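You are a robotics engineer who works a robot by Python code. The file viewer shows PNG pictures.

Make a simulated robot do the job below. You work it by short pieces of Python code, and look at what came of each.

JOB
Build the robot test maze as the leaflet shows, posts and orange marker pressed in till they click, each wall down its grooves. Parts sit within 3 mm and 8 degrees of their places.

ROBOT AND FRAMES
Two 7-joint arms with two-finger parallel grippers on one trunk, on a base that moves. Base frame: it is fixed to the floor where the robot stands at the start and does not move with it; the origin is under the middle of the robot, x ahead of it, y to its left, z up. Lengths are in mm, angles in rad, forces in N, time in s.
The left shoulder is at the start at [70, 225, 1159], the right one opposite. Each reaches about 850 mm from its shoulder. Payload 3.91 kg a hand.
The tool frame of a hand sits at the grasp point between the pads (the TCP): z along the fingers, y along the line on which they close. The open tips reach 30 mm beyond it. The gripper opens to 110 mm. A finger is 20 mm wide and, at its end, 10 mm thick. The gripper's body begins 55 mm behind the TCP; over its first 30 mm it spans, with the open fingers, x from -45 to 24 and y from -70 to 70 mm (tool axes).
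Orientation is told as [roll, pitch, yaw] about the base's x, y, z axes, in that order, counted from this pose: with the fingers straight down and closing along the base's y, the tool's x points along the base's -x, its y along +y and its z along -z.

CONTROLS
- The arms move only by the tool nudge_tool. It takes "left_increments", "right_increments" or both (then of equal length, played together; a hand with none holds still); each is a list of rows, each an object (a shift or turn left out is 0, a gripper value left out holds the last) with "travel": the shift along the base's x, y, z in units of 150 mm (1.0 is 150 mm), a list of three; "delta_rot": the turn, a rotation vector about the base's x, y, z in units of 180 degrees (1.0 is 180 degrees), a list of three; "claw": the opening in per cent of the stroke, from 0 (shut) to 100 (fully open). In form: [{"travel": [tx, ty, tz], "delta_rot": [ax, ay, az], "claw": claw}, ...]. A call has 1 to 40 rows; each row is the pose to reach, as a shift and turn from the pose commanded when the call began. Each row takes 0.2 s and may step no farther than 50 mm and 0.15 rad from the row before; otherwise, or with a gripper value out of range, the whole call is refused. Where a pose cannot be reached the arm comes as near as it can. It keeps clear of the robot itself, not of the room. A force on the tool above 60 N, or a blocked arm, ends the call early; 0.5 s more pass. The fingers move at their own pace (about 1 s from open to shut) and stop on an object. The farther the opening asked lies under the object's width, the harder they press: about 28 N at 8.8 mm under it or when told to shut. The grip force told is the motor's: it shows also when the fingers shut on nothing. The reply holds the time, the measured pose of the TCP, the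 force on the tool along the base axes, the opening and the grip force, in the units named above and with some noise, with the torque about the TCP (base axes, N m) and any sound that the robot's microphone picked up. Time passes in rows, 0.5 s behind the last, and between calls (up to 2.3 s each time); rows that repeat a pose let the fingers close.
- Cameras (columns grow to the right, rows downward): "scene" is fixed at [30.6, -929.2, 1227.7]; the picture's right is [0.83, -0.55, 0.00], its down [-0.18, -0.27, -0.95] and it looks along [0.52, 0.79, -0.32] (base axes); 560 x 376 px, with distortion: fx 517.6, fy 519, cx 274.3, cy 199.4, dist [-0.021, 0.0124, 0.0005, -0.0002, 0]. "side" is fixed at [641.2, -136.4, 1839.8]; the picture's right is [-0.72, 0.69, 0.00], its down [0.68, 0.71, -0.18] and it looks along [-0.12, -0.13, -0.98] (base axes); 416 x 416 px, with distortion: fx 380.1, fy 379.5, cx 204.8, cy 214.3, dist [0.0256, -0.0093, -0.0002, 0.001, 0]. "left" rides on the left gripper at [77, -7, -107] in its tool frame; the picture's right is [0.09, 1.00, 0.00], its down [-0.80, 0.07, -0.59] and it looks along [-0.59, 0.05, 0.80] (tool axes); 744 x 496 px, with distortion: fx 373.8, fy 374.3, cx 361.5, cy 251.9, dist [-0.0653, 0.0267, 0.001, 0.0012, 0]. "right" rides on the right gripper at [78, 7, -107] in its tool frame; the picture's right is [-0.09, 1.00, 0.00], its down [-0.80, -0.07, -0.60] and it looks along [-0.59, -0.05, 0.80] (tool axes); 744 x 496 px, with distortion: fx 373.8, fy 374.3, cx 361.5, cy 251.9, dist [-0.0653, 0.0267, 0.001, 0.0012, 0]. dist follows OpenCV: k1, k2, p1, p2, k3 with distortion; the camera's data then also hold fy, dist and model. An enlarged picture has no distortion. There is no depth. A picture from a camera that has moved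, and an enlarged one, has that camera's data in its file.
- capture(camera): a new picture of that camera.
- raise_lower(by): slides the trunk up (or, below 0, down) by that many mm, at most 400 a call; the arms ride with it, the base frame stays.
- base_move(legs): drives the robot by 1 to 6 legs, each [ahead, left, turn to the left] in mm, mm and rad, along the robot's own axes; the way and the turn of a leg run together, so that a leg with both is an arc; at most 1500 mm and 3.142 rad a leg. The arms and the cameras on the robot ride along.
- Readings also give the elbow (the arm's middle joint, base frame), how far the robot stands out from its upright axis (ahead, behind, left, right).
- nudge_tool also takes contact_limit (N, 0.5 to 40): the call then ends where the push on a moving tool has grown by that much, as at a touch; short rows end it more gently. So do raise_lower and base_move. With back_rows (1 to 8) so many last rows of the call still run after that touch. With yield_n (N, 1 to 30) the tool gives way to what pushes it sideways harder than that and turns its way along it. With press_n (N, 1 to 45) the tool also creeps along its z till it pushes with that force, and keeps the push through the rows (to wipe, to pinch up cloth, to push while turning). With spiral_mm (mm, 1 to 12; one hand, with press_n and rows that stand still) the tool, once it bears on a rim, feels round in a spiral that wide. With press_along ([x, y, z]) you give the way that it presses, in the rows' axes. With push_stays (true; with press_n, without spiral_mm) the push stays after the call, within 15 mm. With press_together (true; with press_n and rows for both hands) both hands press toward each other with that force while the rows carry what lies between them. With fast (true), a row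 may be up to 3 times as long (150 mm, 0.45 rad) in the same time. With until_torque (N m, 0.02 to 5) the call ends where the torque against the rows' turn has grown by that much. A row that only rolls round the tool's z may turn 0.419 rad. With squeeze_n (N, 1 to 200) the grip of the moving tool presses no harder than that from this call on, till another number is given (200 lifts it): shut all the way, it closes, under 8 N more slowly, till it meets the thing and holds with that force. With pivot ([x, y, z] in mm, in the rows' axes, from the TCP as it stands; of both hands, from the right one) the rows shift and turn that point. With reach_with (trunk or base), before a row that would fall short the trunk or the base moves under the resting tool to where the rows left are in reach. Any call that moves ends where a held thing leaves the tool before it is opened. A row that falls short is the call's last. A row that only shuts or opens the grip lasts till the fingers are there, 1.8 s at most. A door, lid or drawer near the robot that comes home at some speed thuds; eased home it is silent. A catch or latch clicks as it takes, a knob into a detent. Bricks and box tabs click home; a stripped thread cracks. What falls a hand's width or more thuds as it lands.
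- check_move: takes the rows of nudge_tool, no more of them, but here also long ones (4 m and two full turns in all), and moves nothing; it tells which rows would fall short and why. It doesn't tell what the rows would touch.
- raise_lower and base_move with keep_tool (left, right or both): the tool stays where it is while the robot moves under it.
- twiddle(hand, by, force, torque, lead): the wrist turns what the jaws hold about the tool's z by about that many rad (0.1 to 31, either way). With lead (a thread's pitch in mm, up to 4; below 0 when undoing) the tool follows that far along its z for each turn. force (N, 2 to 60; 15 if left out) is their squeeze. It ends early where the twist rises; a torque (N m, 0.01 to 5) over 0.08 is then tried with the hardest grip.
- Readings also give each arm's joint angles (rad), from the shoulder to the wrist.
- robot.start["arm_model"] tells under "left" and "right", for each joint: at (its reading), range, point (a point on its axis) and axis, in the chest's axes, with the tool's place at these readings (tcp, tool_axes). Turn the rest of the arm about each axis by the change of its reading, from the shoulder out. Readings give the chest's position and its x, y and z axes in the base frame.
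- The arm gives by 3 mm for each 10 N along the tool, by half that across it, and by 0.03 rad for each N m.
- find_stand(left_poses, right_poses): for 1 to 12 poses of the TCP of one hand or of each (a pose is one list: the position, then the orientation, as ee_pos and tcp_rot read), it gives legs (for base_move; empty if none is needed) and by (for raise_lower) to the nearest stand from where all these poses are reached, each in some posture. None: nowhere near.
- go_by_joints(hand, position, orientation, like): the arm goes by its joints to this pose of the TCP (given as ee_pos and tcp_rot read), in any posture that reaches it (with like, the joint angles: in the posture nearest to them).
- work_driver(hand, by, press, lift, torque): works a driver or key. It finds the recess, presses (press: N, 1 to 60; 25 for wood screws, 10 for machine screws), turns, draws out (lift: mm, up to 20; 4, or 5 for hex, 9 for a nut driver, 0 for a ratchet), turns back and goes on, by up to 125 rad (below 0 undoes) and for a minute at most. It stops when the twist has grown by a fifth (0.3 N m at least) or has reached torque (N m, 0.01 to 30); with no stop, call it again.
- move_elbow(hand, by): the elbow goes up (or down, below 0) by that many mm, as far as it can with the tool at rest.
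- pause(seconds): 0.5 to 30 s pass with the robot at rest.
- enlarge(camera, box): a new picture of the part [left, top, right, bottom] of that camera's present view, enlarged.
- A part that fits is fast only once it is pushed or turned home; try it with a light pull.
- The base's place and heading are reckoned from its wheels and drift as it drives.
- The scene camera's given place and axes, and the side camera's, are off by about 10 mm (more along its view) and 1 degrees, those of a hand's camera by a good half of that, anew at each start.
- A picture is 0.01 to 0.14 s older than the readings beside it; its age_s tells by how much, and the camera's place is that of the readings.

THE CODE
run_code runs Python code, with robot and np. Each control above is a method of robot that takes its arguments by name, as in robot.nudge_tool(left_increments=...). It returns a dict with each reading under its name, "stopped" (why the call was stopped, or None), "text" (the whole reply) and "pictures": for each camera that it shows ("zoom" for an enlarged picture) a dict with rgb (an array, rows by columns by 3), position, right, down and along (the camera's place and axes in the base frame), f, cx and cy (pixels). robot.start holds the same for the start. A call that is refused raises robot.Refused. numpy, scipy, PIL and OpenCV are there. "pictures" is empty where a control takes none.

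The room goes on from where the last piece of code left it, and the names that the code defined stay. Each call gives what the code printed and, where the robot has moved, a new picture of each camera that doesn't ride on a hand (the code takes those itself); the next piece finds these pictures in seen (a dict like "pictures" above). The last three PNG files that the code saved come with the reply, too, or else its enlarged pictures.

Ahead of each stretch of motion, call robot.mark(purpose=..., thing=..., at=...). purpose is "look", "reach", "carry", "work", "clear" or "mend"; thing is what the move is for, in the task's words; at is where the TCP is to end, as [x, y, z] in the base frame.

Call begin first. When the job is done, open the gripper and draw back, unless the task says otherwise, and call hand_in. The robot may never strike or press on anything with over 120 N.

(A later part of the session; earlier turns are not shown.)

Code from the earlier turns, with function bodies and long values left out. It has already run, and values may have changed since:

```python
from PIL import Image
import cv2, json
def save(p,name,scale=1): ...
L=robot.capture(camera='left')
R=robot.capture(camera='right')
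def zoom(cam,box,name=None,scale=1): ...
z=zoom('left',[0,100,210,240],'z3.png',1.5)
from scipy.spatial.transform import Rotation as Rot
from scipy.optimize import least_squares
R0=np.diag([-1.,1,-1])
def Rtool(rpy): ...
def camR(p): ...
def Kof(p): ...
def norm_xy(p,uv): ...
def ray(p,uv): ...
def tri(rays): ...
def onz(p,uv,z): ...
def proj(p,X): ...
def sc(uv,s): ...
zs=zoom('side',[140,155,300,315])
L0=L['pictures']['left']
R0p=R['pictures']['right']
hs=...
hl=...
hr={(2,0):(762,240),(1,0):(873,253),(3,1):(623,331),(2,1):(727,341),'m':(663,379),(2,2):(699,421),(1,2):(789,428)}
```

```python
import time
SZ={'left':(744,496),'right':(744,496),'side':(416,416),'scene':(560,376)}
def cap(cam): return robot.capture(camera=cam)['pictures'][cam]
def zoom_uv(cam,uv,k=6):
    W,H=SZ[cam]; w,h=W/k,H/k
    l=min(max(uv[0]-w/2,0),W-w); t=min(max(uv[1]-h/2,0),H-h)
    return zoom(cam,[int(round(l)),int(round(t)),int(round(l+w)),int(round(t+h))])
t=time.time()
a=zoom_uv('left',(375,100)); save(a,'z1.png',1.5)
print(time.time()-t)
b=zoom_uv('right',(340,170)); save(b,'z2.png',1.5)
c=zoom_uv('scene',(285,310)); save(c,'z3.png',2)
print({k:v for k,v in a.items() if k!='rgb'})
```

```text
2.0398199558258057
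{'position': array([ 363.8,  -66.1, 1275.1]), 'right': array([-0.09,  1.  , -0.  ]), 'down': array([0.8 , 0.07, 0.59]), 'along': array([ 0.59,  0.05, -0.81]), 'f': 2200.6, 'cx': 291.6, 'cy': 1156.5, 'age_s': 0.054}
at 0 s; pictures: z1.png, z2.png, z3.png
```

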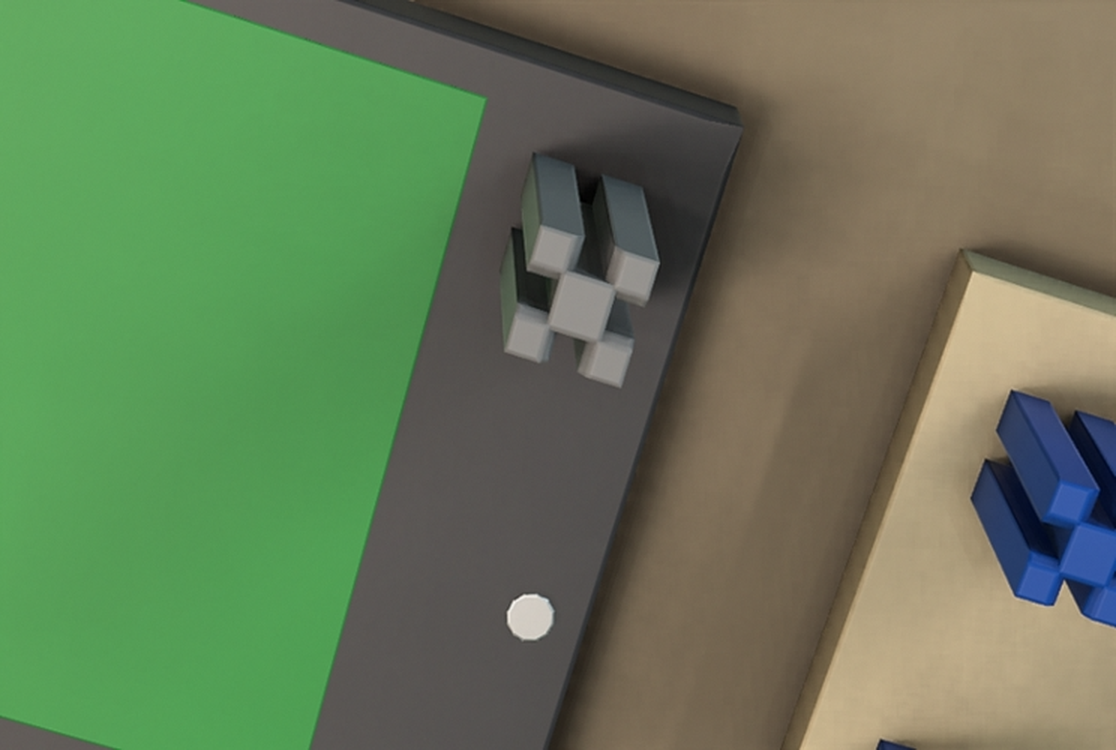

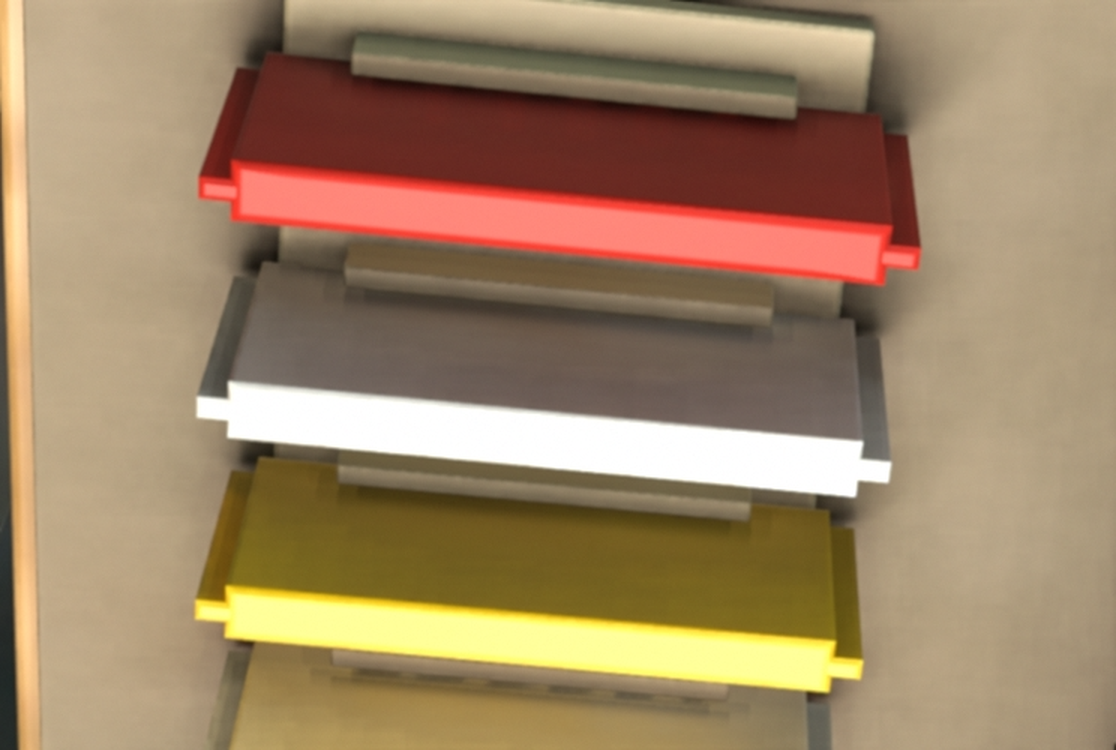

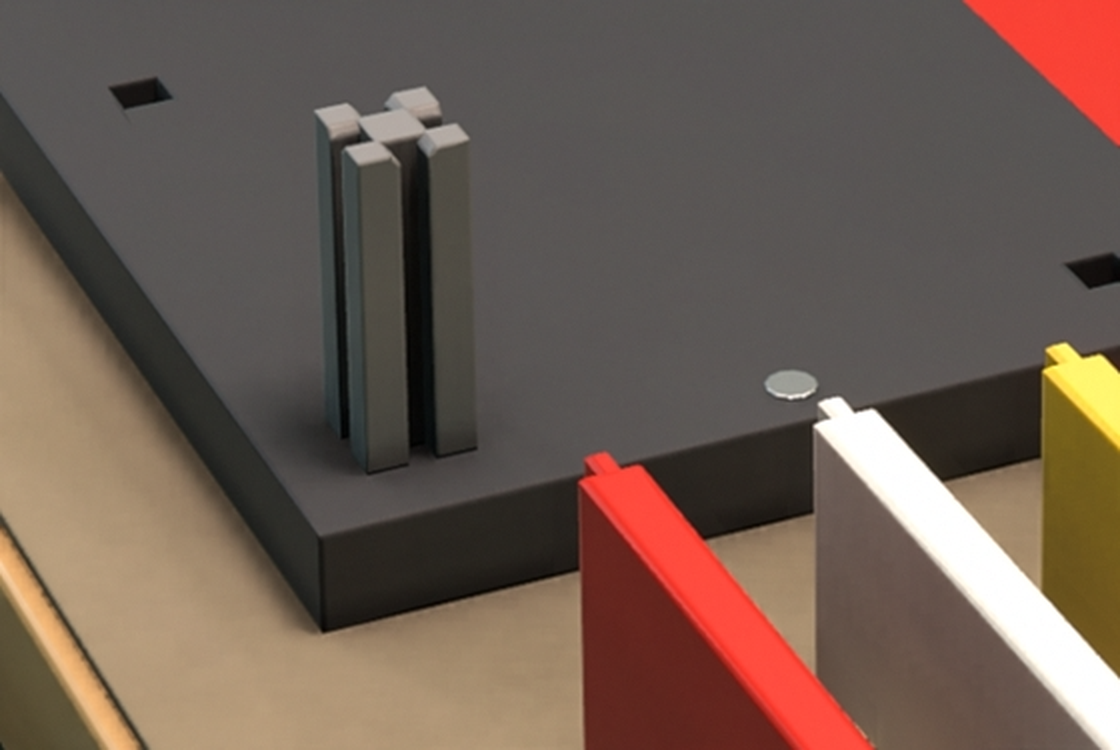

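```python
from scipy.ndimage import map_coordinates, gaussian_filter1d
def T_(R,t):
    T=np.eye(4);T[:3,:3]=R;T[:3,3]=t;return T
def Tv(x): return T_(Rot.from_rotvec(x[:3]).as_matrix(),x[3:6])
def vT(T): return np.r_[Rot.from_matrix(T[:3,:3]).as_rotvec(),T[:3,3]]
inv=np.linalg.inv
def ap(T,X): X=np.asarray(X,float); return X@T[:3,:3].T+T[:3,3]
def Tcam(p): return T_(camR(p),p['position'])
def pix(p,Xc):
    Xc=np.asarray(Xc,float).reshape(-1,3); x=Xc[:,0]/Xc[:,2]; y=Xc[:,1]/Xc[:,2]
    if 'dist' in p:
        k1,k2,p1,p2,k3=p['dist']; r2=x*x+y*y; s=1+k1*r2+k2*r2*r2+k3*r2**3
        x,y=x*s+2*p1*x*y+p2*(r2+2*x*x), y*s+p1*(r2+2*y*y)+2*p2*x*y
    return np.c_[p['f']*x+p['cx'],p.get('fy',p['f'])*y+p['cy']]
def node(k): return np.array([150.,-250,0]) if k=='m' else np.array([100.*k[1],-100.*k[0],0])
th=np.radians(-11.7); TP0=T_(Rot.from_euler('z',th).as_matrix(),[461.5,-40,802])
def pnp(p,pts,X,T0):
    f=lambda x:(pix(p,ap(Tv(x)@T0,X))-pts).ravel()
    r=least_squares(f,np.zeros(6)); return Tv(r.x)@T0,np.sqrt(np.mean(r.fun**2))
CP={}
for nm,p,h,s in [('side',zs,hs,2.5),('left',L0,hl,1.5),('right',R0p,hr,1.5)]:
    T,e=pnp(p,np.array([sc(h[k],s) for k in h]),np.array([node(k) for k in h]),inv(Tcam(p))@TP0)
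    CP[nm]=T; W=Tcam(p)@T; print(nm,e,W[:3,3],Rot.from_matrix(W[:3,:3]).as_euler('xyz',degrees=True))
def ortho(p,Tco,x0,x1,y0,y1,z=0,res=0.25):
    # picture rows: x falls downward, columns: y falls rightward (as seen from the robot)
    xs=np.arange(x1,x0,-res); ys=np.arange(y1,y0,-res)
    X,Y=np.meshgrid(xs,ys,indexing='ij'); P=np.c_[X.ravel(),Y.ravel(),np.full(X.size,z)]
    uv=pix(p,ap(Tco,P)).astype(np.float32)
    return cv2.remap(p['rgb'],uv[:,0].reshape(X.shape),uv[:,1].reshape(X.shape),cv2.INTER_CUBIC)
o=ortho(zs,CP['side'],-40,240,-340,40,res=0.4)
Image.fromarray(o).save('o.png'); print(o.shape)
```

```text
side 0.12721188941624853 [461.47 -40.9  800.64] [  0.43  -0.31 -11.89]
left 0.1889516700155622 [459.77 -40.84 806.42] [  0.39  -0.35 -11.14]
right 0.16916228913156686 [440.65 -42.61 816.17] [ -0.61  -0.09 -11.07]
(700, 950, 3)
at 0 s; pictures: o.png
```

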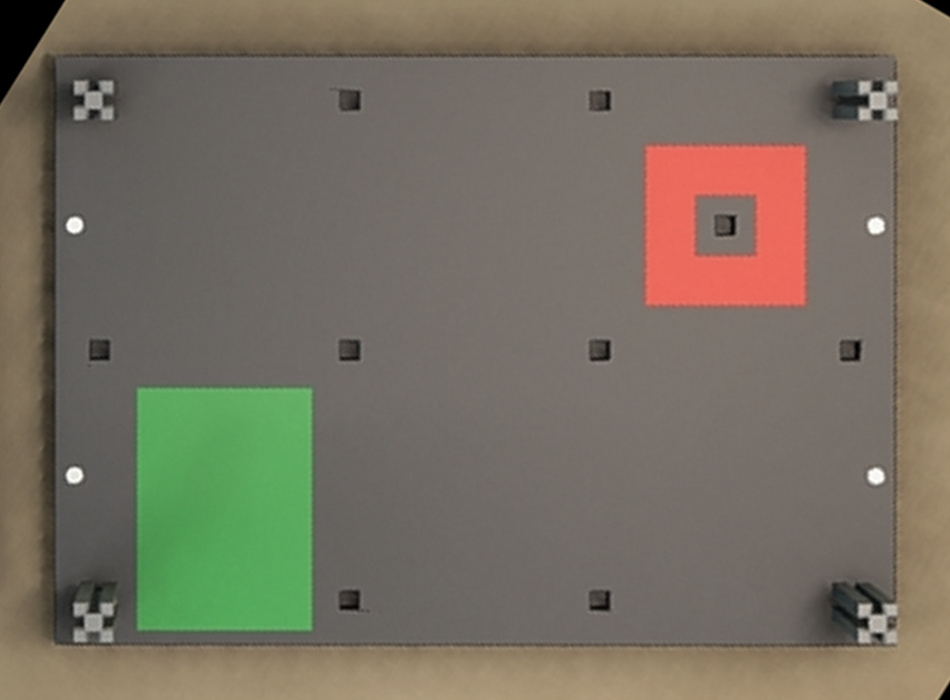

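```python
def rect(x0,x1,y0,y1,z=0):
    P=[(x0,y0,z),(x1,y0,z),(x1,y1,z),(x0,y1,z)]
    return [(np.array(P[i],float),np.array(P[(i+1)%4],float)) for i in range(4)]
def samples(segs,step=3.,trim=0.8):
    out=[]
    for a,b in segs:
        Ln=np.linalg.norm(b-a); d=(b-a)/Ln; tr=min(trim,Ln*0.25); n=max(1,int(round((Ln-2*tr)/step))); h=(Ln-2*tr)/n
        for i in range(n): out.append(np.r_[a+d*(tr+h*(i+.5)),d,h/2])
    return np.array(out)   # centre, direction, half length
HK=[(1,0),(2,0),(0,1),(1,1),(2,1),(3,1),(1,2),(2,2),'m']
def plate_segs(hw=4.2,holes=HK,patches=True):
    s=[]
    if patches: s=rect(-12,85,-85,-15)+rect(118,182,-282,-218)+rect(138,162,-262,-238)
    for k in holes:
        n=node(k); s+=rect(n[0]-hw,n[0]+hw,n[1]-hw,n[1]+hw)
    return s
def occluded(o,P,boxes,eps=0.15):
    # o camera centre, P points (same frame as the boxes' T); boxes: (T,lo,hi)
    occ=np.zeros(len(P),bool)
    for T,lo,hi in boxes:
        Ti=inv(T); oo=ap(Ti,o); D=ap(Ti,P)-oo; D=np.where(np.abs(D)<1e-9,1e-9,D)
        t1=(np.array(lo)+eps-oo)/D; t2=(np.array(hi)-eps-oo)/D
        tn=np.minimum(t1,t2).max(1); tf=np.maximum(t1,t2).min(1)
        occ|=(tn<tf)&(tn<1)&(tf>0)
    return occ
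def measure(p,Tco,S,rng=4,minc=4.,sig=1.0):
    # returns index of samples, normalised image points, strength
    img=p.get('_f')
    if img is None: img=p['_f']=p['rgb'].astype(np.float32)
    H,W=img.shape[:2]
    C=ap(Tco,S[:,:3]); ok=C[:,2]>20
    A=pix(p,ap(Tco,S[:,:3]-S[:,3:6]*S[:,6:7])); B=pix(p,ap(Tco,S[:,:3]+S[:,3:6]*S[:,6:7]))
    m=rng+4
    for Q in (A,B): ok&=(Q[:,0]>m)&(Q[:,0]<W-m)&(Q[:,1]>m)&(Q[:,1]<H-m)
    ok&=np.hypot(C[:,0],C[:,1])<1.5*C[:,2]
    ts=np.arange(-m,m+.01,.25); idx=[];pts=[];st=[]
    for i in np.where(ok)[0]:
        d=B[i]-A[i]; Ln=np.linalg.norm(d)
        if Ln<1.5: continue
        n=np.array([-d[1],d[0]])/Ln; ss=np.linspace(0,1,int(min(max(Ln,3),24)))
        G=(A[i][None,None]+ss[:,None,None]*d+ts[None,:,None]*n).astype(np.float32)
        pr=cv2.remap(img,G[...,0],G[...,1],cv2.INTER_LINEAR).mean(0)
        g=np.linalg.norm(gaussian_filter1d(pr,sig*4,axis=0,order=1,mode='nearest'),axis=1)*4
        pk=[j for j in range(1,len(ts)-1) if g[j]>=g[j-1] and g[j]>g[j+1] and abs(ts[j])<=rng and g[j]>minc]
        if not pk: continue
        j=max(pk,key=lambda j:g[j]*np.exp(-0.5*(ts[j]/rng)**2))
        t=ts[j]+.25*.5*(g[j-1]-g[j+1])/(g[j-1]-2*g[j]+g[j+1])
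        idx.append(i); pts.append((A[i]+B[i])/2+t*n); st.append(g[j])
    if not idx: return np.zeros(0,int),np.zeros((0,2)),np.zeros(0)
    return np.array(idx),norm_xy(p,np.array(pts)),np.array(st)
def eres(Tco,S,n):
    # distance (mm at the object) between the seen ray and the model's edge
    P=ap(Tco,S[:,:3]); D=S[:,3:6]@Tco[:3,:3].T; r=np.c_[n,np.ones(len(n))]
    N=np.cross(P,D); N/=np.linalg.norm(N,axis=1)[:,None]
    return (N*r).sum(1)/np.linalg.norm(r,axis=1)*np.linalg.norm(P,axis=1)
def gather(pics,Tco,S,mm,boxes=(),minc=3.):
    if len(boxes): S=S[~occluded(inv(Tco)[:3,3],S[:,:3],boxes)]
    SS=[np.zeros((0,7))];NN=[np.zeros((0,2))]
    if len(S)==0: return SS[0],NN[0]
    dist=np.median(np.linalg.norm(ap(Tco,S[:,:3]),axis=1))
    for p in pics:
        i,n,s=measure(p,Tco,S,rng=max(1.5,mm*p['f']/dist),minc=minc); SS.append(S[i]);NN.append(n)
    return np.vstack(SS),np.vstack(NN)
def fit6(pics,Tco,S,boxes=(),mms=(3,1.2,.7),minc=3.):
    for mm in mms:
        SS,NN=gather(pics,Tco,S,mm,boxes,minc); c=SS[:,:3].mean(0)
        Tc=T_(np.eye(3),c); mk=lambda x:Tco@Tc@Tv(x*[.01,.01,.01,1,1,1])@inv(Tc)
        r=least_squares(lambda x:eres(mk(x),SS,NN),np.zeros(6),loss='cauchy',f_scale=mm/5); Tco=mk(r.x)
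    e=eres(Tco,SS,NN)
    return Tco,SS,NN,e
def draw(p,Tco,segs,name=None,s=1.5,img=None,col=(255,0,255)):
    if img is None: img=cv2.resize(p['rgb'],None,fx=s,fy=s,interpolation=cv2.INTER_CUBIC)
    for a,b in segs:
        Q=ap(Tco,np.linspace(a,b,6))
        if (Q[:,2]<10).any() or (np.hypot(Q[:,0],Q[:,1])>1.6*Q[:,2]).any(): continue
        uv=((pix(p,Q)+.5)*s-.5)*16
        cv2.polylines(img,[uv.round().astype(np.int32)],False,col,1,cv2.LINE_AA,4)
    if name: Image.fromarray(img).save(name)
    return img
V0={}
V0['side']=[zoom('side',b) for b in ([140,160,230,250],[200,160,290,250],[160,225,250,315],[210,215,300,305])]
V0['left']=[zoom('left',b) for b in ([90,10,300,150],[200,30,410,170],[90,90,300,230],[200,100,410,240])]
V0['right']=[zoom('right',b) for b in ([380,130,590,270],[380,180,590,320],[490,130,700,270])]
SP=samples(plate_segs())
for nm in V0:
    CP[nm],SS,NN,e=fit6(V0[nm],CP[nm],SP)
    W=Tcam(V0[nm][0])@CP[nm]; print(nm,len(e),np.median(np.abs(e)),W[:3,3],Rot.from_matrix(W[:3,:3]).as_euler('xyz',degrees=True))
draw(V0['left'][1],CP['left'],plate_segs(),'z1.png'); draw(V0['left'][2],CP['left'],plate_segs(),'z2.png');
```

```text
side 424 0.06890318626232803 [461.49 -40.34 799.91] [  0.22  -0.93 -11.87]
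left 526 0.04747383270483725 [460.64 -40.38 804.45] [ -0.15  -0.41 -11.23]
right 382 0.10944543196486285 [440.65 -42.39 817.15] [ -0.23  -0.43 -11.09]
at 0 s; pictures: z1.png, z2.png
```

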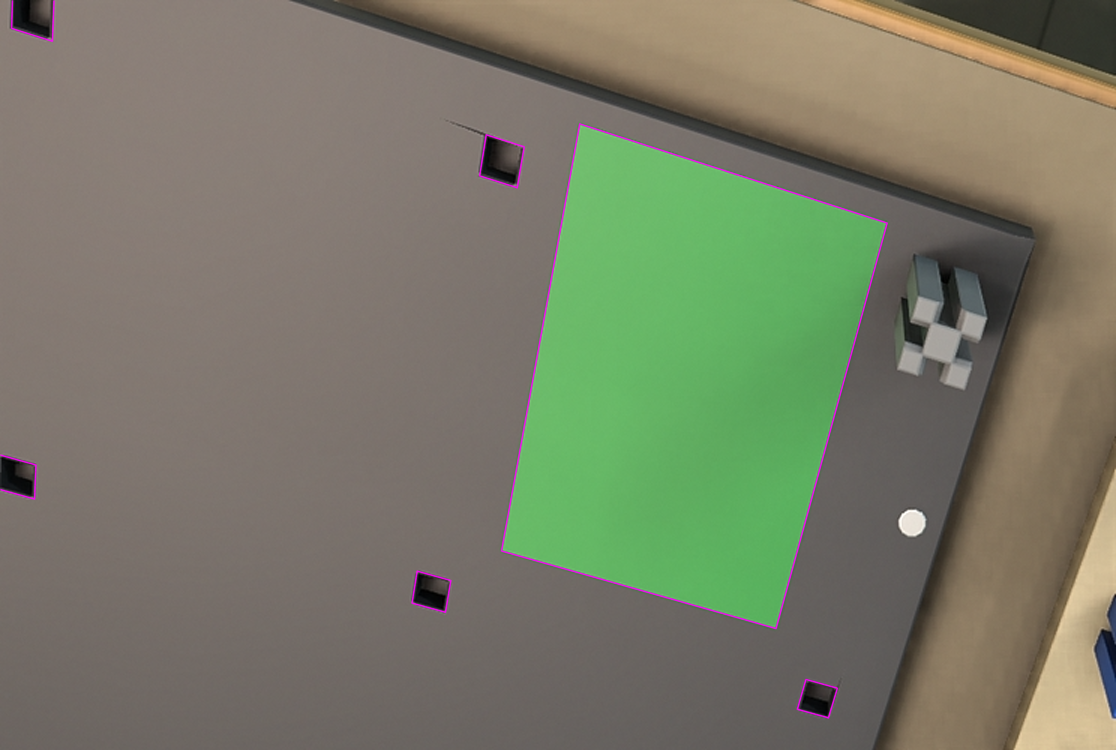

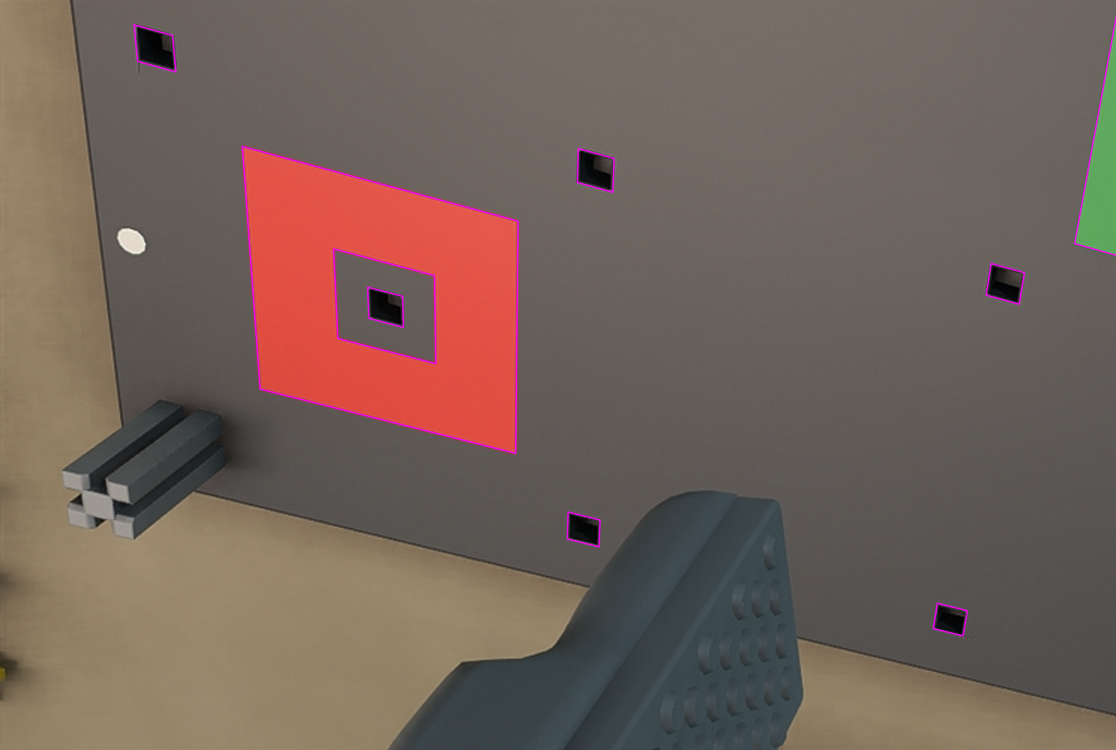

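```python
V0['scene']=[zoom('scene',b) for b in ([200,210,293,272],[260,205,353,267],[235,268,328,330],[305,250,398,312])]
S0=V0['scene'][0]
Tsc=inv(Tcam(S0))@T_(Rot.from_euler('z',-11.5,degrees=True).as_matrix(),[461,-40,802])
full=cap('scene')
im=[draw(p,Tsc,plate_segs(),s=1) for p in V0['scene']]
Image.fromarray(np.vstack([np.hstack(im[:2]),np.hstack(im[2:])])).save('z1.png')
```

```text
at 0 s; pictures: z1.png
```

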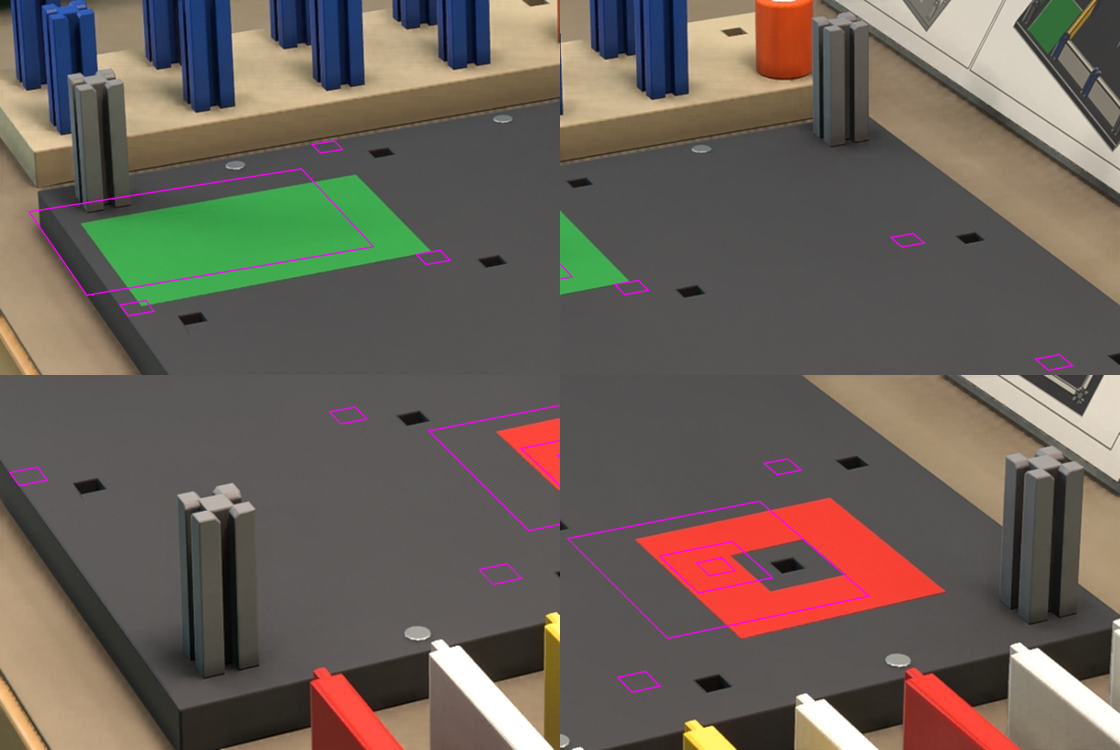

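```python
picks=[(0,(0,1),(381,152)),(0,(1,1),(491,261)),(0,(1,0),(192,318)),(1,(1,2),(970-560,238)),(2,(2,0),(89,486-375)),(2,(2,1),(412,418-375)),(3,(2,2),(851-560,463-375)),(3,'m',(787-560,565-375)),(3,(3,1),(713-560,683-375))]
f=lambda x:np.concatenate([pix(V0['scene'][i],ap(Tv(x)@Tsc,node(k)))[0]-uv for i,k,uv in picks])
r=least_squares(f,np.zeros(6)); CP['scene']=Tv(r.x)@Tsc; print(r.fun)
CP['scene'],SS,NN,e=fit6(V0['scene'],CP['scene'],SP,mms=(1.2,.7,.5)); W=Tcam(S0)@CP['scene']; print(len(e),np.median(np.abs(e)),W[:3,3],Rot.from_matrix(W[:3,:3]).as_euler('xyz',degrees=True))
segs=plate_segs()
for nm in V0:
    out=[]
    for sg in segs[:12]:
        SS,NN=gather(V0[nm],CP[nm],samples([sg]),.7); out.append(np.median(eres(CP[nm],SS,NN)) if len(SS) else np.nan)
    o2=[]
    for j in range(4):
        SS,NN=gather(V0[nm],CP[nm],samples(segs[12+j::4]),.7); o2.append(np.median(eres(CP[nm],SS,NN)))
    print(nm,np.array(out),np.array(o2))
def box_segs(lo,hi):
    s=rect(lo[0],hi[0],lo[1],hi[1],lo[2])+rect(lo[0],hi[0],lo[1],hi[1],hi[2])
    for x in (lo[0],hi[0]):
        for y in (lo[1],hi[1]): s.append((np.array([x,y,lo[2]],float),np.array([x,y,hi[2]],float)))
    return s
def post_boxes(w=8,g=2.3,h=50,c=3.5):
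    b=[((-c,-c,0),(c,c,h))]
    for sx in(-1,1):
        for sy in(-1,1): b.append(((min(sx*g,sx*w),min(sy*g,sy*w),0),(max(sx*g,sx*w),max(sy*g,sy*w),h)))
    return b
def tr(segs,T): return [(ap(T,a),ap(T,b)) for a,b in segs]
def Tt(t): return T_(np.eye(3),t)
ps=sum([box_segs(*b) for b in post_boxes()],[])
draw(c,CP['scene'],tr(ps,Tt(node((3,0)))),'z1.png',s=2.5)
draw(a if a['rgb'].shape[0]!=496 else zoom_uv('left',(375,100)),CP['left'],tr(ps,Tt(node((0,0)))),'z2.png',s=2)
zz=zoom_uv('side',(215,303)); 
o=ortho(zz,CP['side'],185,215,-15,15,z=50,res=0.04); Image.fromarray(o).save('z3.png')
```

```text
[-0.43  0.21  0.5   0.07 -0.02  0.11 -0.66 -0.03 -0.07 -0.35  0.9  -0.21  0.61 -0.37 -0.17  0.26 -0.67  0.31]
310 0.029481968924749836 [468.18 -64.04 804.93] [ -0.83  -1.24 -11.84]
side [-0.05 -0.02 -0.11  0.03  0.01 -0.06 -0.19 -0.1   0.21  0.14  0.    0.08] [-0.09  0.09  0.11 -0.18]
left [-0.03  0.01 -0.01 -0.   -0.05 -0.01 -0.14 -0.04  0.06  0.03 -0.03  0.06] [-0.21 -0.24 -0.19 -0.12]
right [ 0.04 -0.21  0.03 -0.05  0.05  0.    0.19  0.02 -0.26 -0.3  -0.14 -0.24] [-0.45 -0.35 -0.43 -0.37]
scene [ 0.02 -0.01  0.   -0.    0.02  0.    0.01  0.04 -0.05 -0.07 -0.09 -0.08] [-0.1  -0.56 -0.53 -0.26]
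at 0 s; pictures: z1.png, z2.png, z3.png
```

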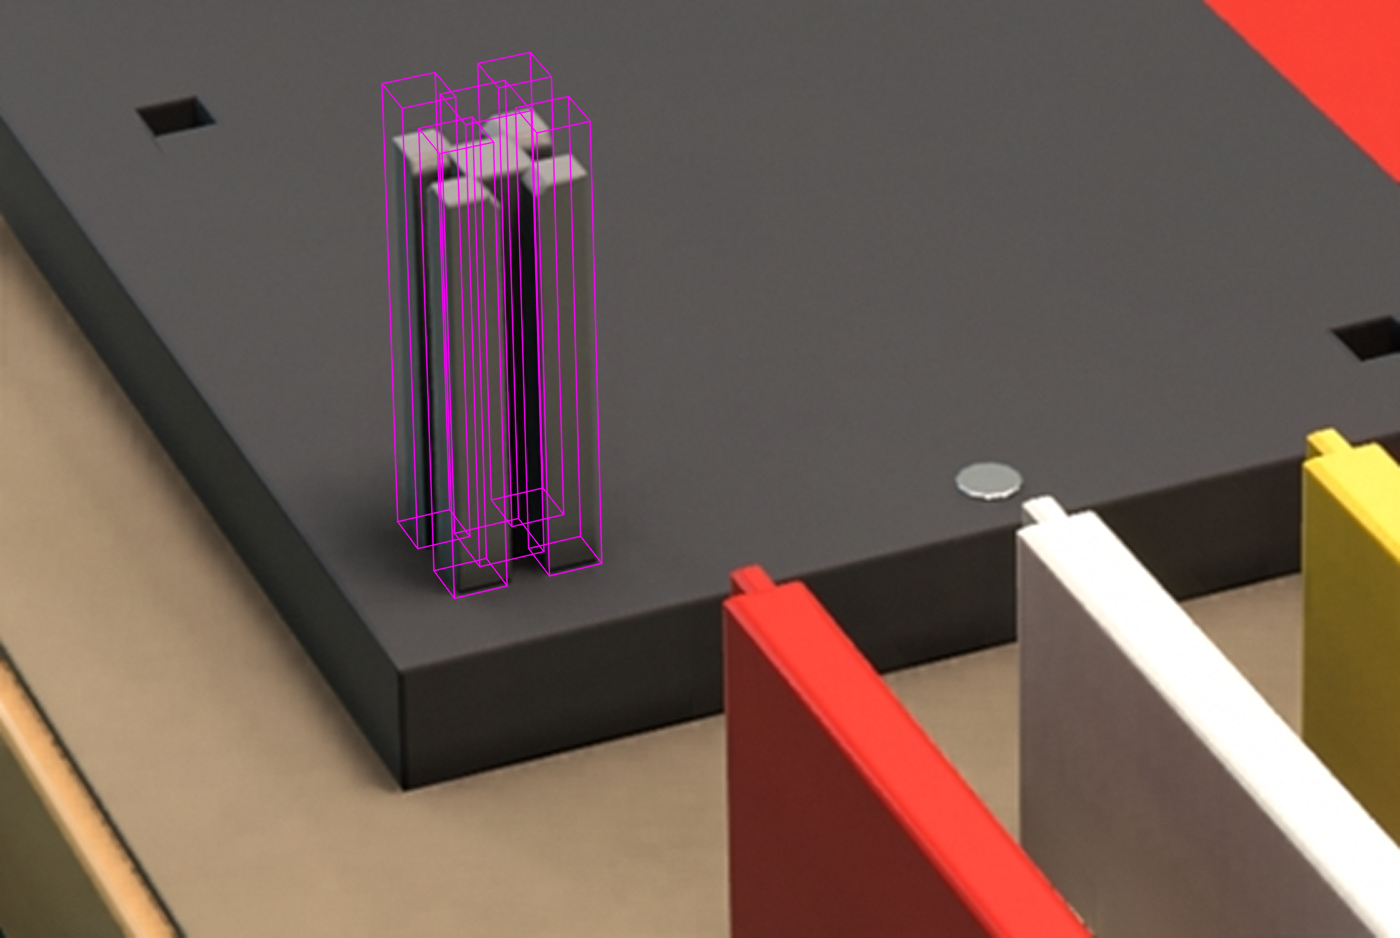

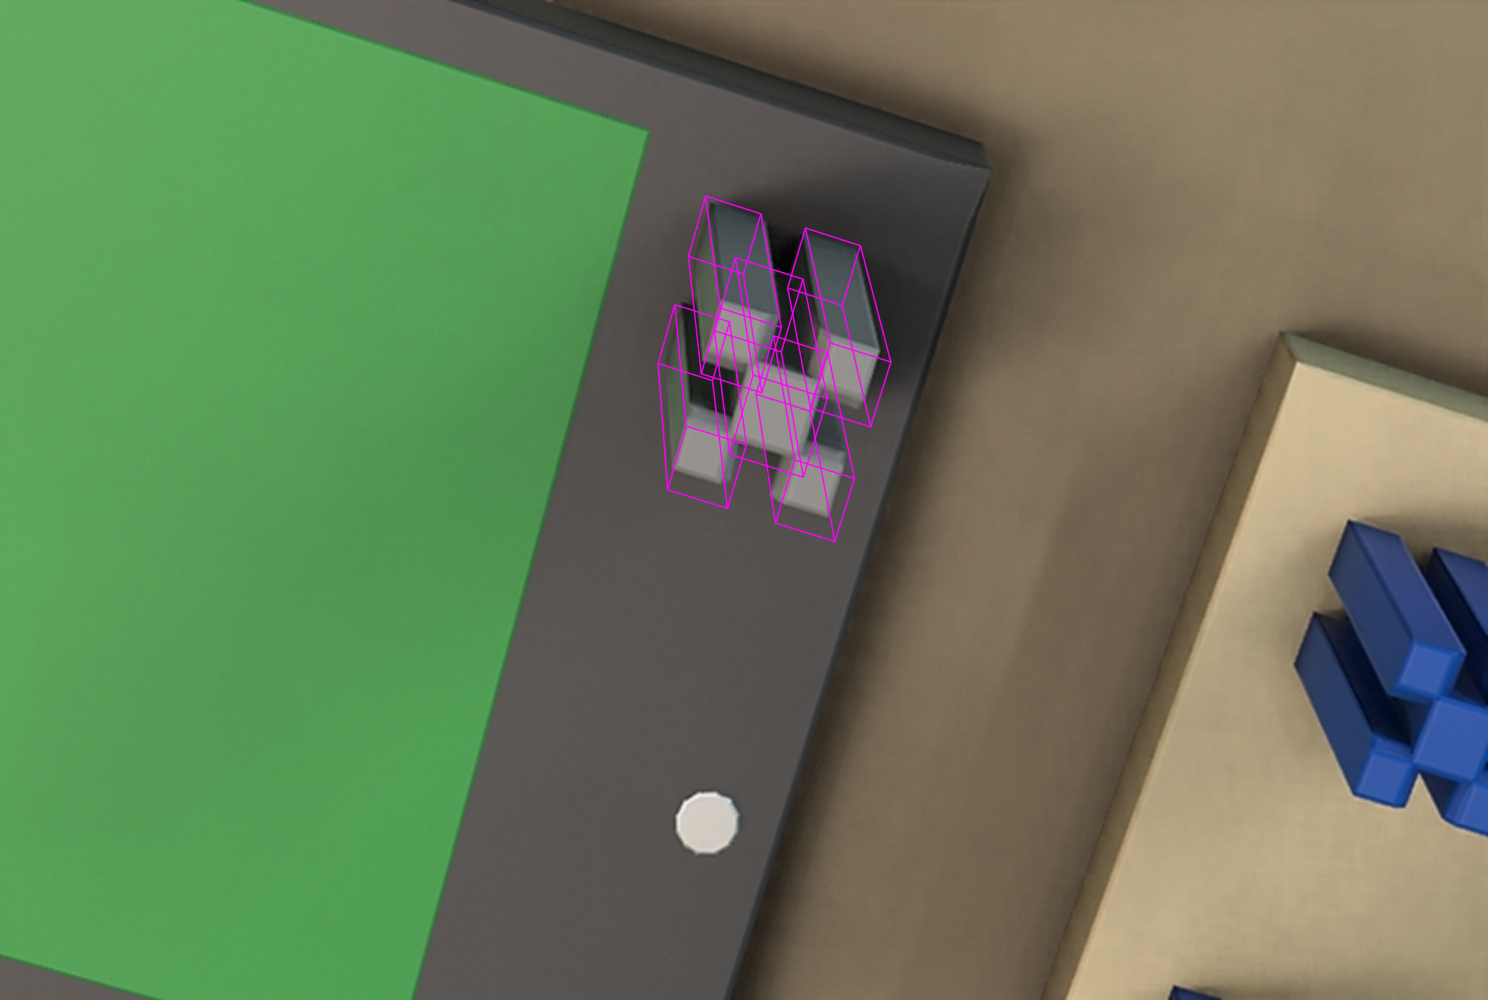

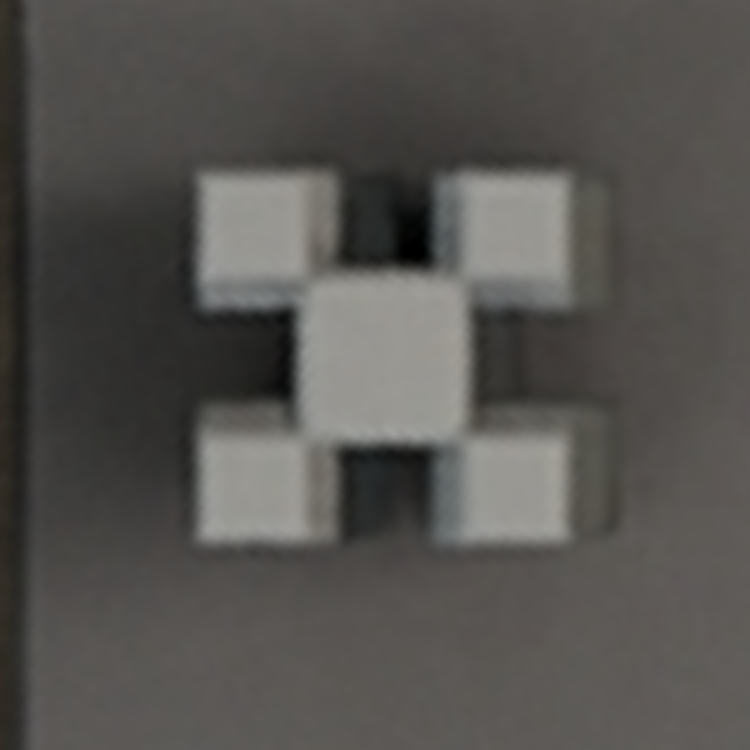

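```python
def sg(a,b): return (np.array(a,float),np.array(b,float))
def post_segs(w=7.5,g=2.0,h=45,c=3.5,ch=1.2,bottom=True):
    s=[]
    for sx in(-1,1):
        for sy in(-1,1):
            s+=[sg((sx*w,sy*w,0),(sx*w,sy*w,h)),sg((sx*w,sy*g,0),(sx*w,sy*g,h-ch)),sg((sx*g,sy*w,0),(sx*g,sy*w,h-ch))]
            s+=[sg((sx*w,sy*(g+ch),h),(sx*w,sy*w,h)),sg((sx*(g+ch),sy*w,h),(sx*w,sy*w,h))]
            if bottom: s+=[sg((sx*w,sy*g,0),(sx*w,sy*w,0)),sg((sx*g,sy*w,0),(sx*w,sy*w,0))]
    s+=[sg((-2,c,h),(2,c,h)),sg((-2,-c,h),(2,-c,h)),sg((c,-2,h),(c,2,h)),sg((-c,-2,h),(-c,2,h))]
    return s
def fitgen(views,mk,x0,mms=(1.5,.8,.5),minc=3.,prior=None,step=4.,verbose=False):
    # views: list of (pics,Tco); mk(x)->(segments,boxes) in the common frame
    x=np.array(x0,float)
    for mm in mms:
        segs,boxes=mk(x); obs=[]
        Sall=[samples([s],step,trim=.7) for s in segs]; sid=np.concatenate([[i]*len(s) for i,s in enumerate(Sall)]); Sall=np.vstack(Sall)
        A=np.array([s[0] for s in segs])[sid];B=np.array([s[1] for s in segs])[sid]
        fr=np.linalg.norm(Sall[:,:3]-A,axis=1)/np.linalg.norm(B-A,axis=1)
        for pics,Tco in views:
            vis=np.where(~occluded(inv(Tco)[:3,3],Sall[:,:3],boxes))[0]
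            if len(vis)==0: continue
            dist=np.median(np.linalg.norm(ap(Tco,Sall[vis,:3]),axis=1))
            for p in pics:
                i,n,s=measure(p,Tco,Sall[vis],rng=max(1.2,mm*p['f']/dist),minc=minc)
                if len(i): obs.append((Tco,vis[i],n))
        def res(x,pr=True):
            sgs,_=mk(x); A=np.array([s[0] for s in sgs])[sid];B=np.array([s[1] for s in sgs])[sid]
            S=np.c_[A+(B-A)*fr[:,None],B-A]
            e=[eres(T,S[i],n) for T,i,n in obs]
            if prior is not None and pr: e.append((x-np.array(x0))/np.array(prior)*0.1)
            return np.concatenate(e)
        r=least_squares(res,x,loss='cauchy',f_scale=mm/4); x=r.x
    e=res(x,False); J=r.jac
    sd=np.sqrt(np.diag(np.linalg.pinv(J.T@J)))*0.15
    return x,len(e),np.median(np.abs(e)),sd
CORN=[(0,0),(3,0),(0,2),(3,2)]
def mk(x):
    s=[];b=[]
    for k in CORN:
        T=Tt(node(k)); s+=tr(post_segs(x[0],x[1],x[2],x[3]),T); b+=[(T,lo,hi) for lo,hi in post_boxes(x[0],x[1],x[2],x[3])]
    return s,b
views=[(V0[n],CP[n]) for n in V0]
print(fitgen(views,mk,[7.5,2,44.5,3.5]))
# tray and rack in orthographic pictures
V0['side']+=[zoom('side',b) for b in ([212,300,282,370],[250,270,320,340],[90,145,160,215],[125,128,195,198],[155,115,225,185])]
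zt=zoom('side',[205,262,315,372]); zr=zoom('side',[88,105,218,235])
Image.fromarray(ortho(zt,CP['side'],-30,250,20,160,z=45,res=0.3)).save('z1.png')
Image.fromarray(ortho(zr,CP['side'],-50,350,-480,-320,z=36,res=0.4)).save('z2.png')
```

```text
(array([ 7.53,  1.87, 43.74,  3.54]), 1117, np.float64(0.13330042432260217), array([0.01, 0.02, 0.05, 0.06]))
at 0 s; pictures: z1.png, z2.png
```

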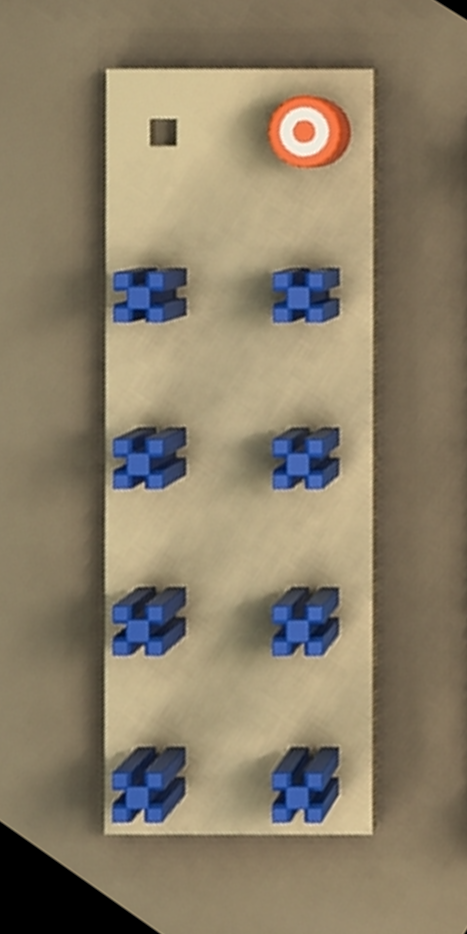

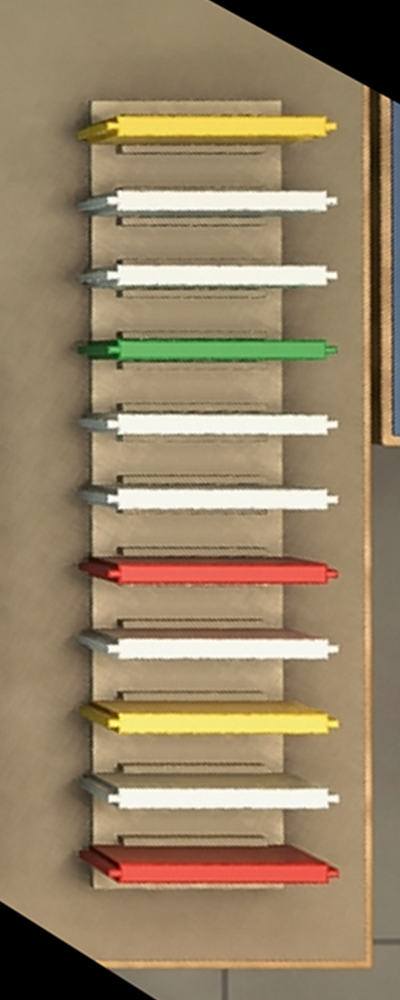

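```python
V0['left']+=[zoom('left',b) for b in ([380,80,504,163],[365,130,489,213],[350,185,474,268],[0,0,150,100],[0,70,150,170],[0,140,150,240])]
V0['right']+=[zoom('right',b) for b in ([280,120,404,203],[275,185,399,268],[270,245,394,328],[620,170,744,253],[620,220,744,303])]
V0['scene']+=[zoom('scene',b) for b in ([195,185,288,247],[240,185,333,247],[280,300,373,362],[300,314,393,376],[350,285,443,347],[375,305,468,367],[420,268,513,330])]
views=[(V0[n],CP[n]) for n in V0]
PS=post_segs(7.5,1.9,44,3.5); PB=post_boxes(7.5,1.9,44,3.5)
def T6(x): return T_(Rot.from_euler('xyz',x[3:6],degrees=True).as_matrix(),x[:3])
tray={(i,j):np.array([11+50*i,70.6+48*j,-2,0,0,0.]) for i in range(4) for j in range(2)}
def mkall(x):
    s=[];b=[(Tt(node(k)),lo,hi) for k in CORN for lo,hi in PB]
    for (i,j) in tray:
        T=T6([x[0]+x[3]*i,x[1]+x[4]*j,x[2],0,0,0]); s+=tr(PS,T); b+=[(T,lo,hi) for lo,hi in PB]
    return s,b
r=fitgen(views,mkall,[11,70.6,-1,50,48],mms=(2,1.2,.6),step=8);print(r)
x=r[0]
s,b=mkall(x)
draw(V0['left'][5],CP['left'],s,'z1.png');draw(V0['scene'][4],CP['scene'],s,'z2.png',s=2)
def wall_boxes(L=46,B=42,t=3.5,tt=1.5,h=44): return [((-t,-B,0),(t,B,h)),((-tt,-L,0),(tt,L,h))]
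def wall_segs(L=46,B=42,t=3.5,tt=1.5,h=44):
    s=[]
    for sx in(-1,1):
        for z in (0,h): s.append(sg((sx*t,-B,z),(sx*t,B,z)))
        for sy in(-1,1):
            s+=[sg((sx*t,sy*B,0),(sx*t,sy*B,h)),sg((sx*tt,sy*L,0),(sx*tt,sy*L,h))]
            for z in (0,h): s+=[sg((sx*tt,sy*B,z),(sx*tt,sy*L,z)),sg((sx*t,sy*B,z),(sx*tt,sy*B,z))]
    for sy in(-1,1):
        for z in (0,h): s.append(sg((-tt,sy*L,z),(tt,sy*L,z)))
    return s
s=sum([tr(wall_segs(),Tt([0.5+30*i,-409.6,-10])) for i in range(11)],[])
draw(V0['scene'][7],CP['scene'],s,'z3.png',s=2);
```

```text
(array([10.04, 71.47, -0.59, 50.05, 48.28]), 2561, np.float64(0.12493148443807575), array([0.01, 0.01, 0.02, 0.01, 0.02]))
at 0 s; pictures: z1.png, z2.png, z3.png
```

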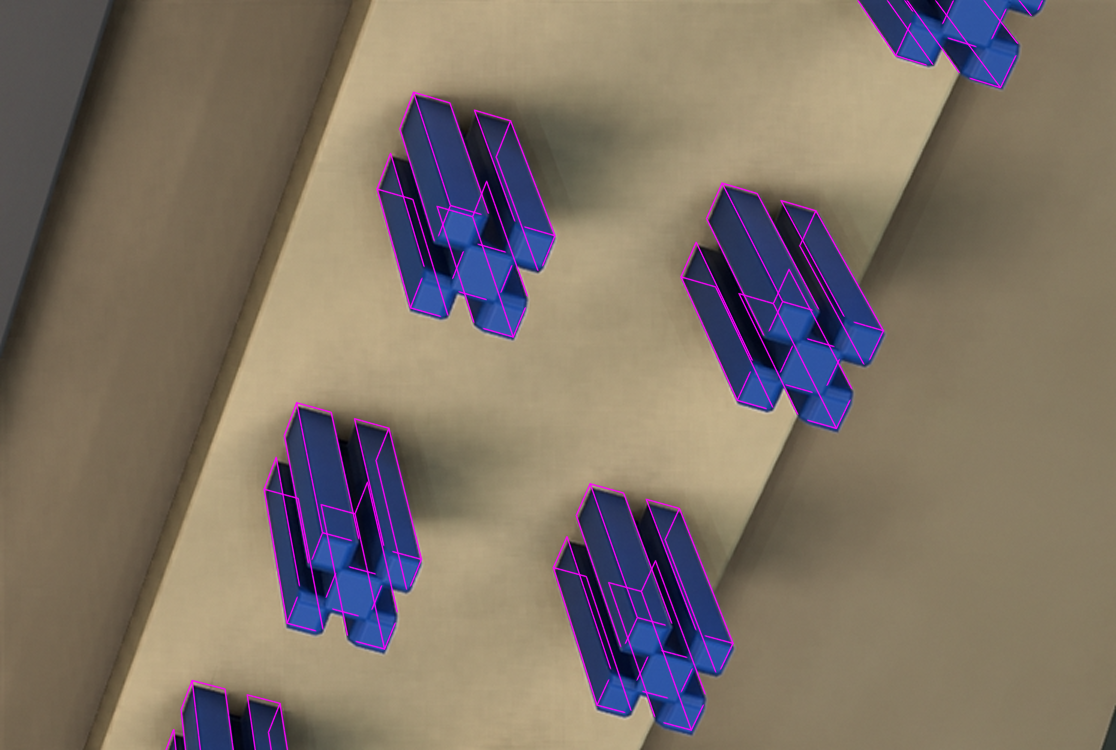

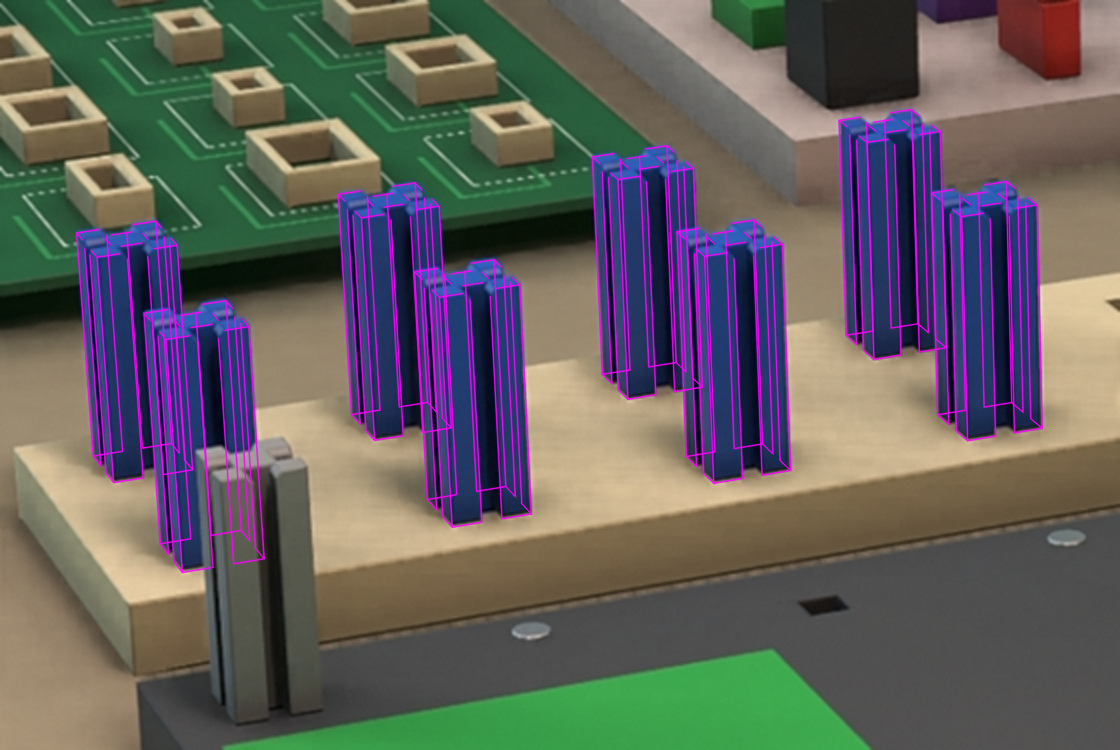

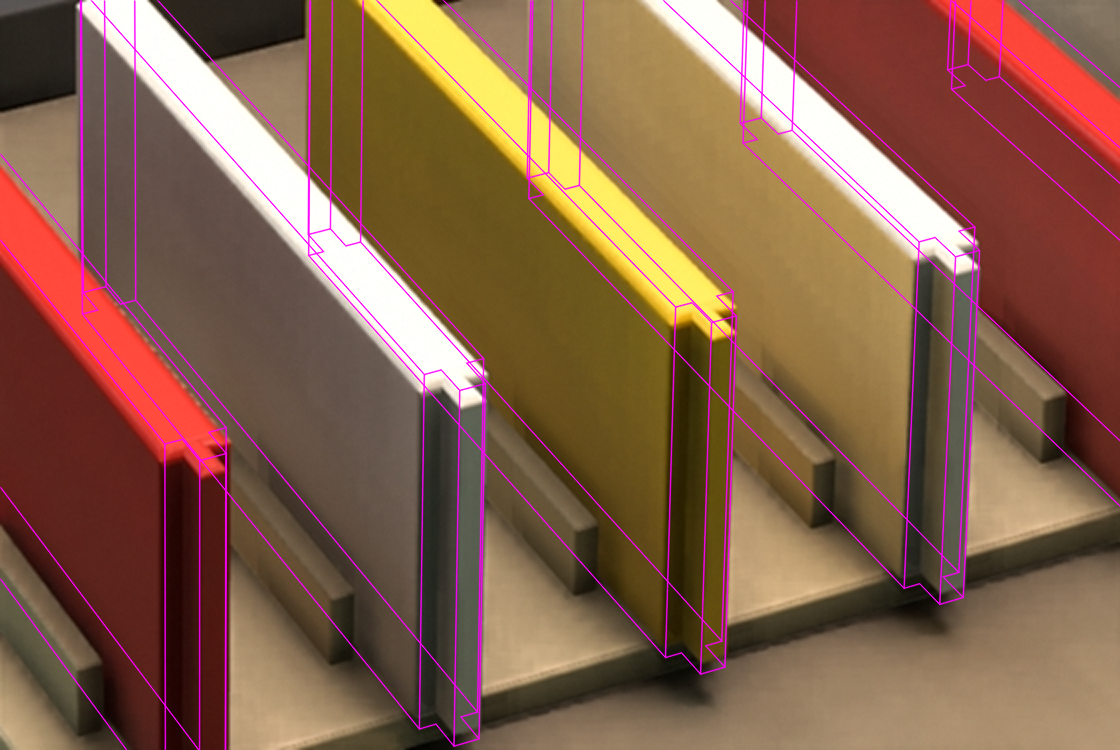

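```python
def mkw(x):
    s=[];b=[(Tt(node(k)),lo,hi) for k in CORN for lo,hi in PB]
    ws=wall_segs(*x[4:9]); wb=wall_boxes(*x[4:9])
    for i in range(11):
        T=Tt([x[0]+x[3]*i,x[1],x[2]]); s+=tr(ws,T); b+=[(T,lo,hi) for lo,hi in wb]
    return s,b
r=fitgen(views,mkw,[0.3,-409.6,-10,30,46,42,3.7,1.5,42],mms=(1.5,1,.6),step=12);print(r)
xw=r[0]; s,b=mkw(xw)
draw(V0['right'][3],CP['right'],s,'z1.png');draw(V0['scene'][9],CP['scene'],s,'z2.png',s=2)
def cyl_segs(r,z,n=24): 
    P=[np.array([r*np.cos(2*np.pi*i/n),r*np.sin(2*np.pi*i/n),z]) for i in range(n)]
    return [(P[i],P[(i+1)%n]) for i in range(n)]
s=tr(cyl_segs(10,0)+cyl_segs(10,30)+cyl_segs(7,30),Tt([210,71.5,0]))
draw(V0['scene'][5],CP['scene'],s,'z3.png',s=2);
```

```text
(array([   0.26, -409.94,   -8.47,   29.97,   46.15,   42.1 ,    3.95,    1.54,   40.7 ]), 2232, np.float64(0.15136257063559783), array([0.02, 0.01, 0.05, 0.  , 0.02, 0.02, 0.01, 0.01, 0.05]))
at 0 s; pictures: z1.png, z2.png, z3.png
```

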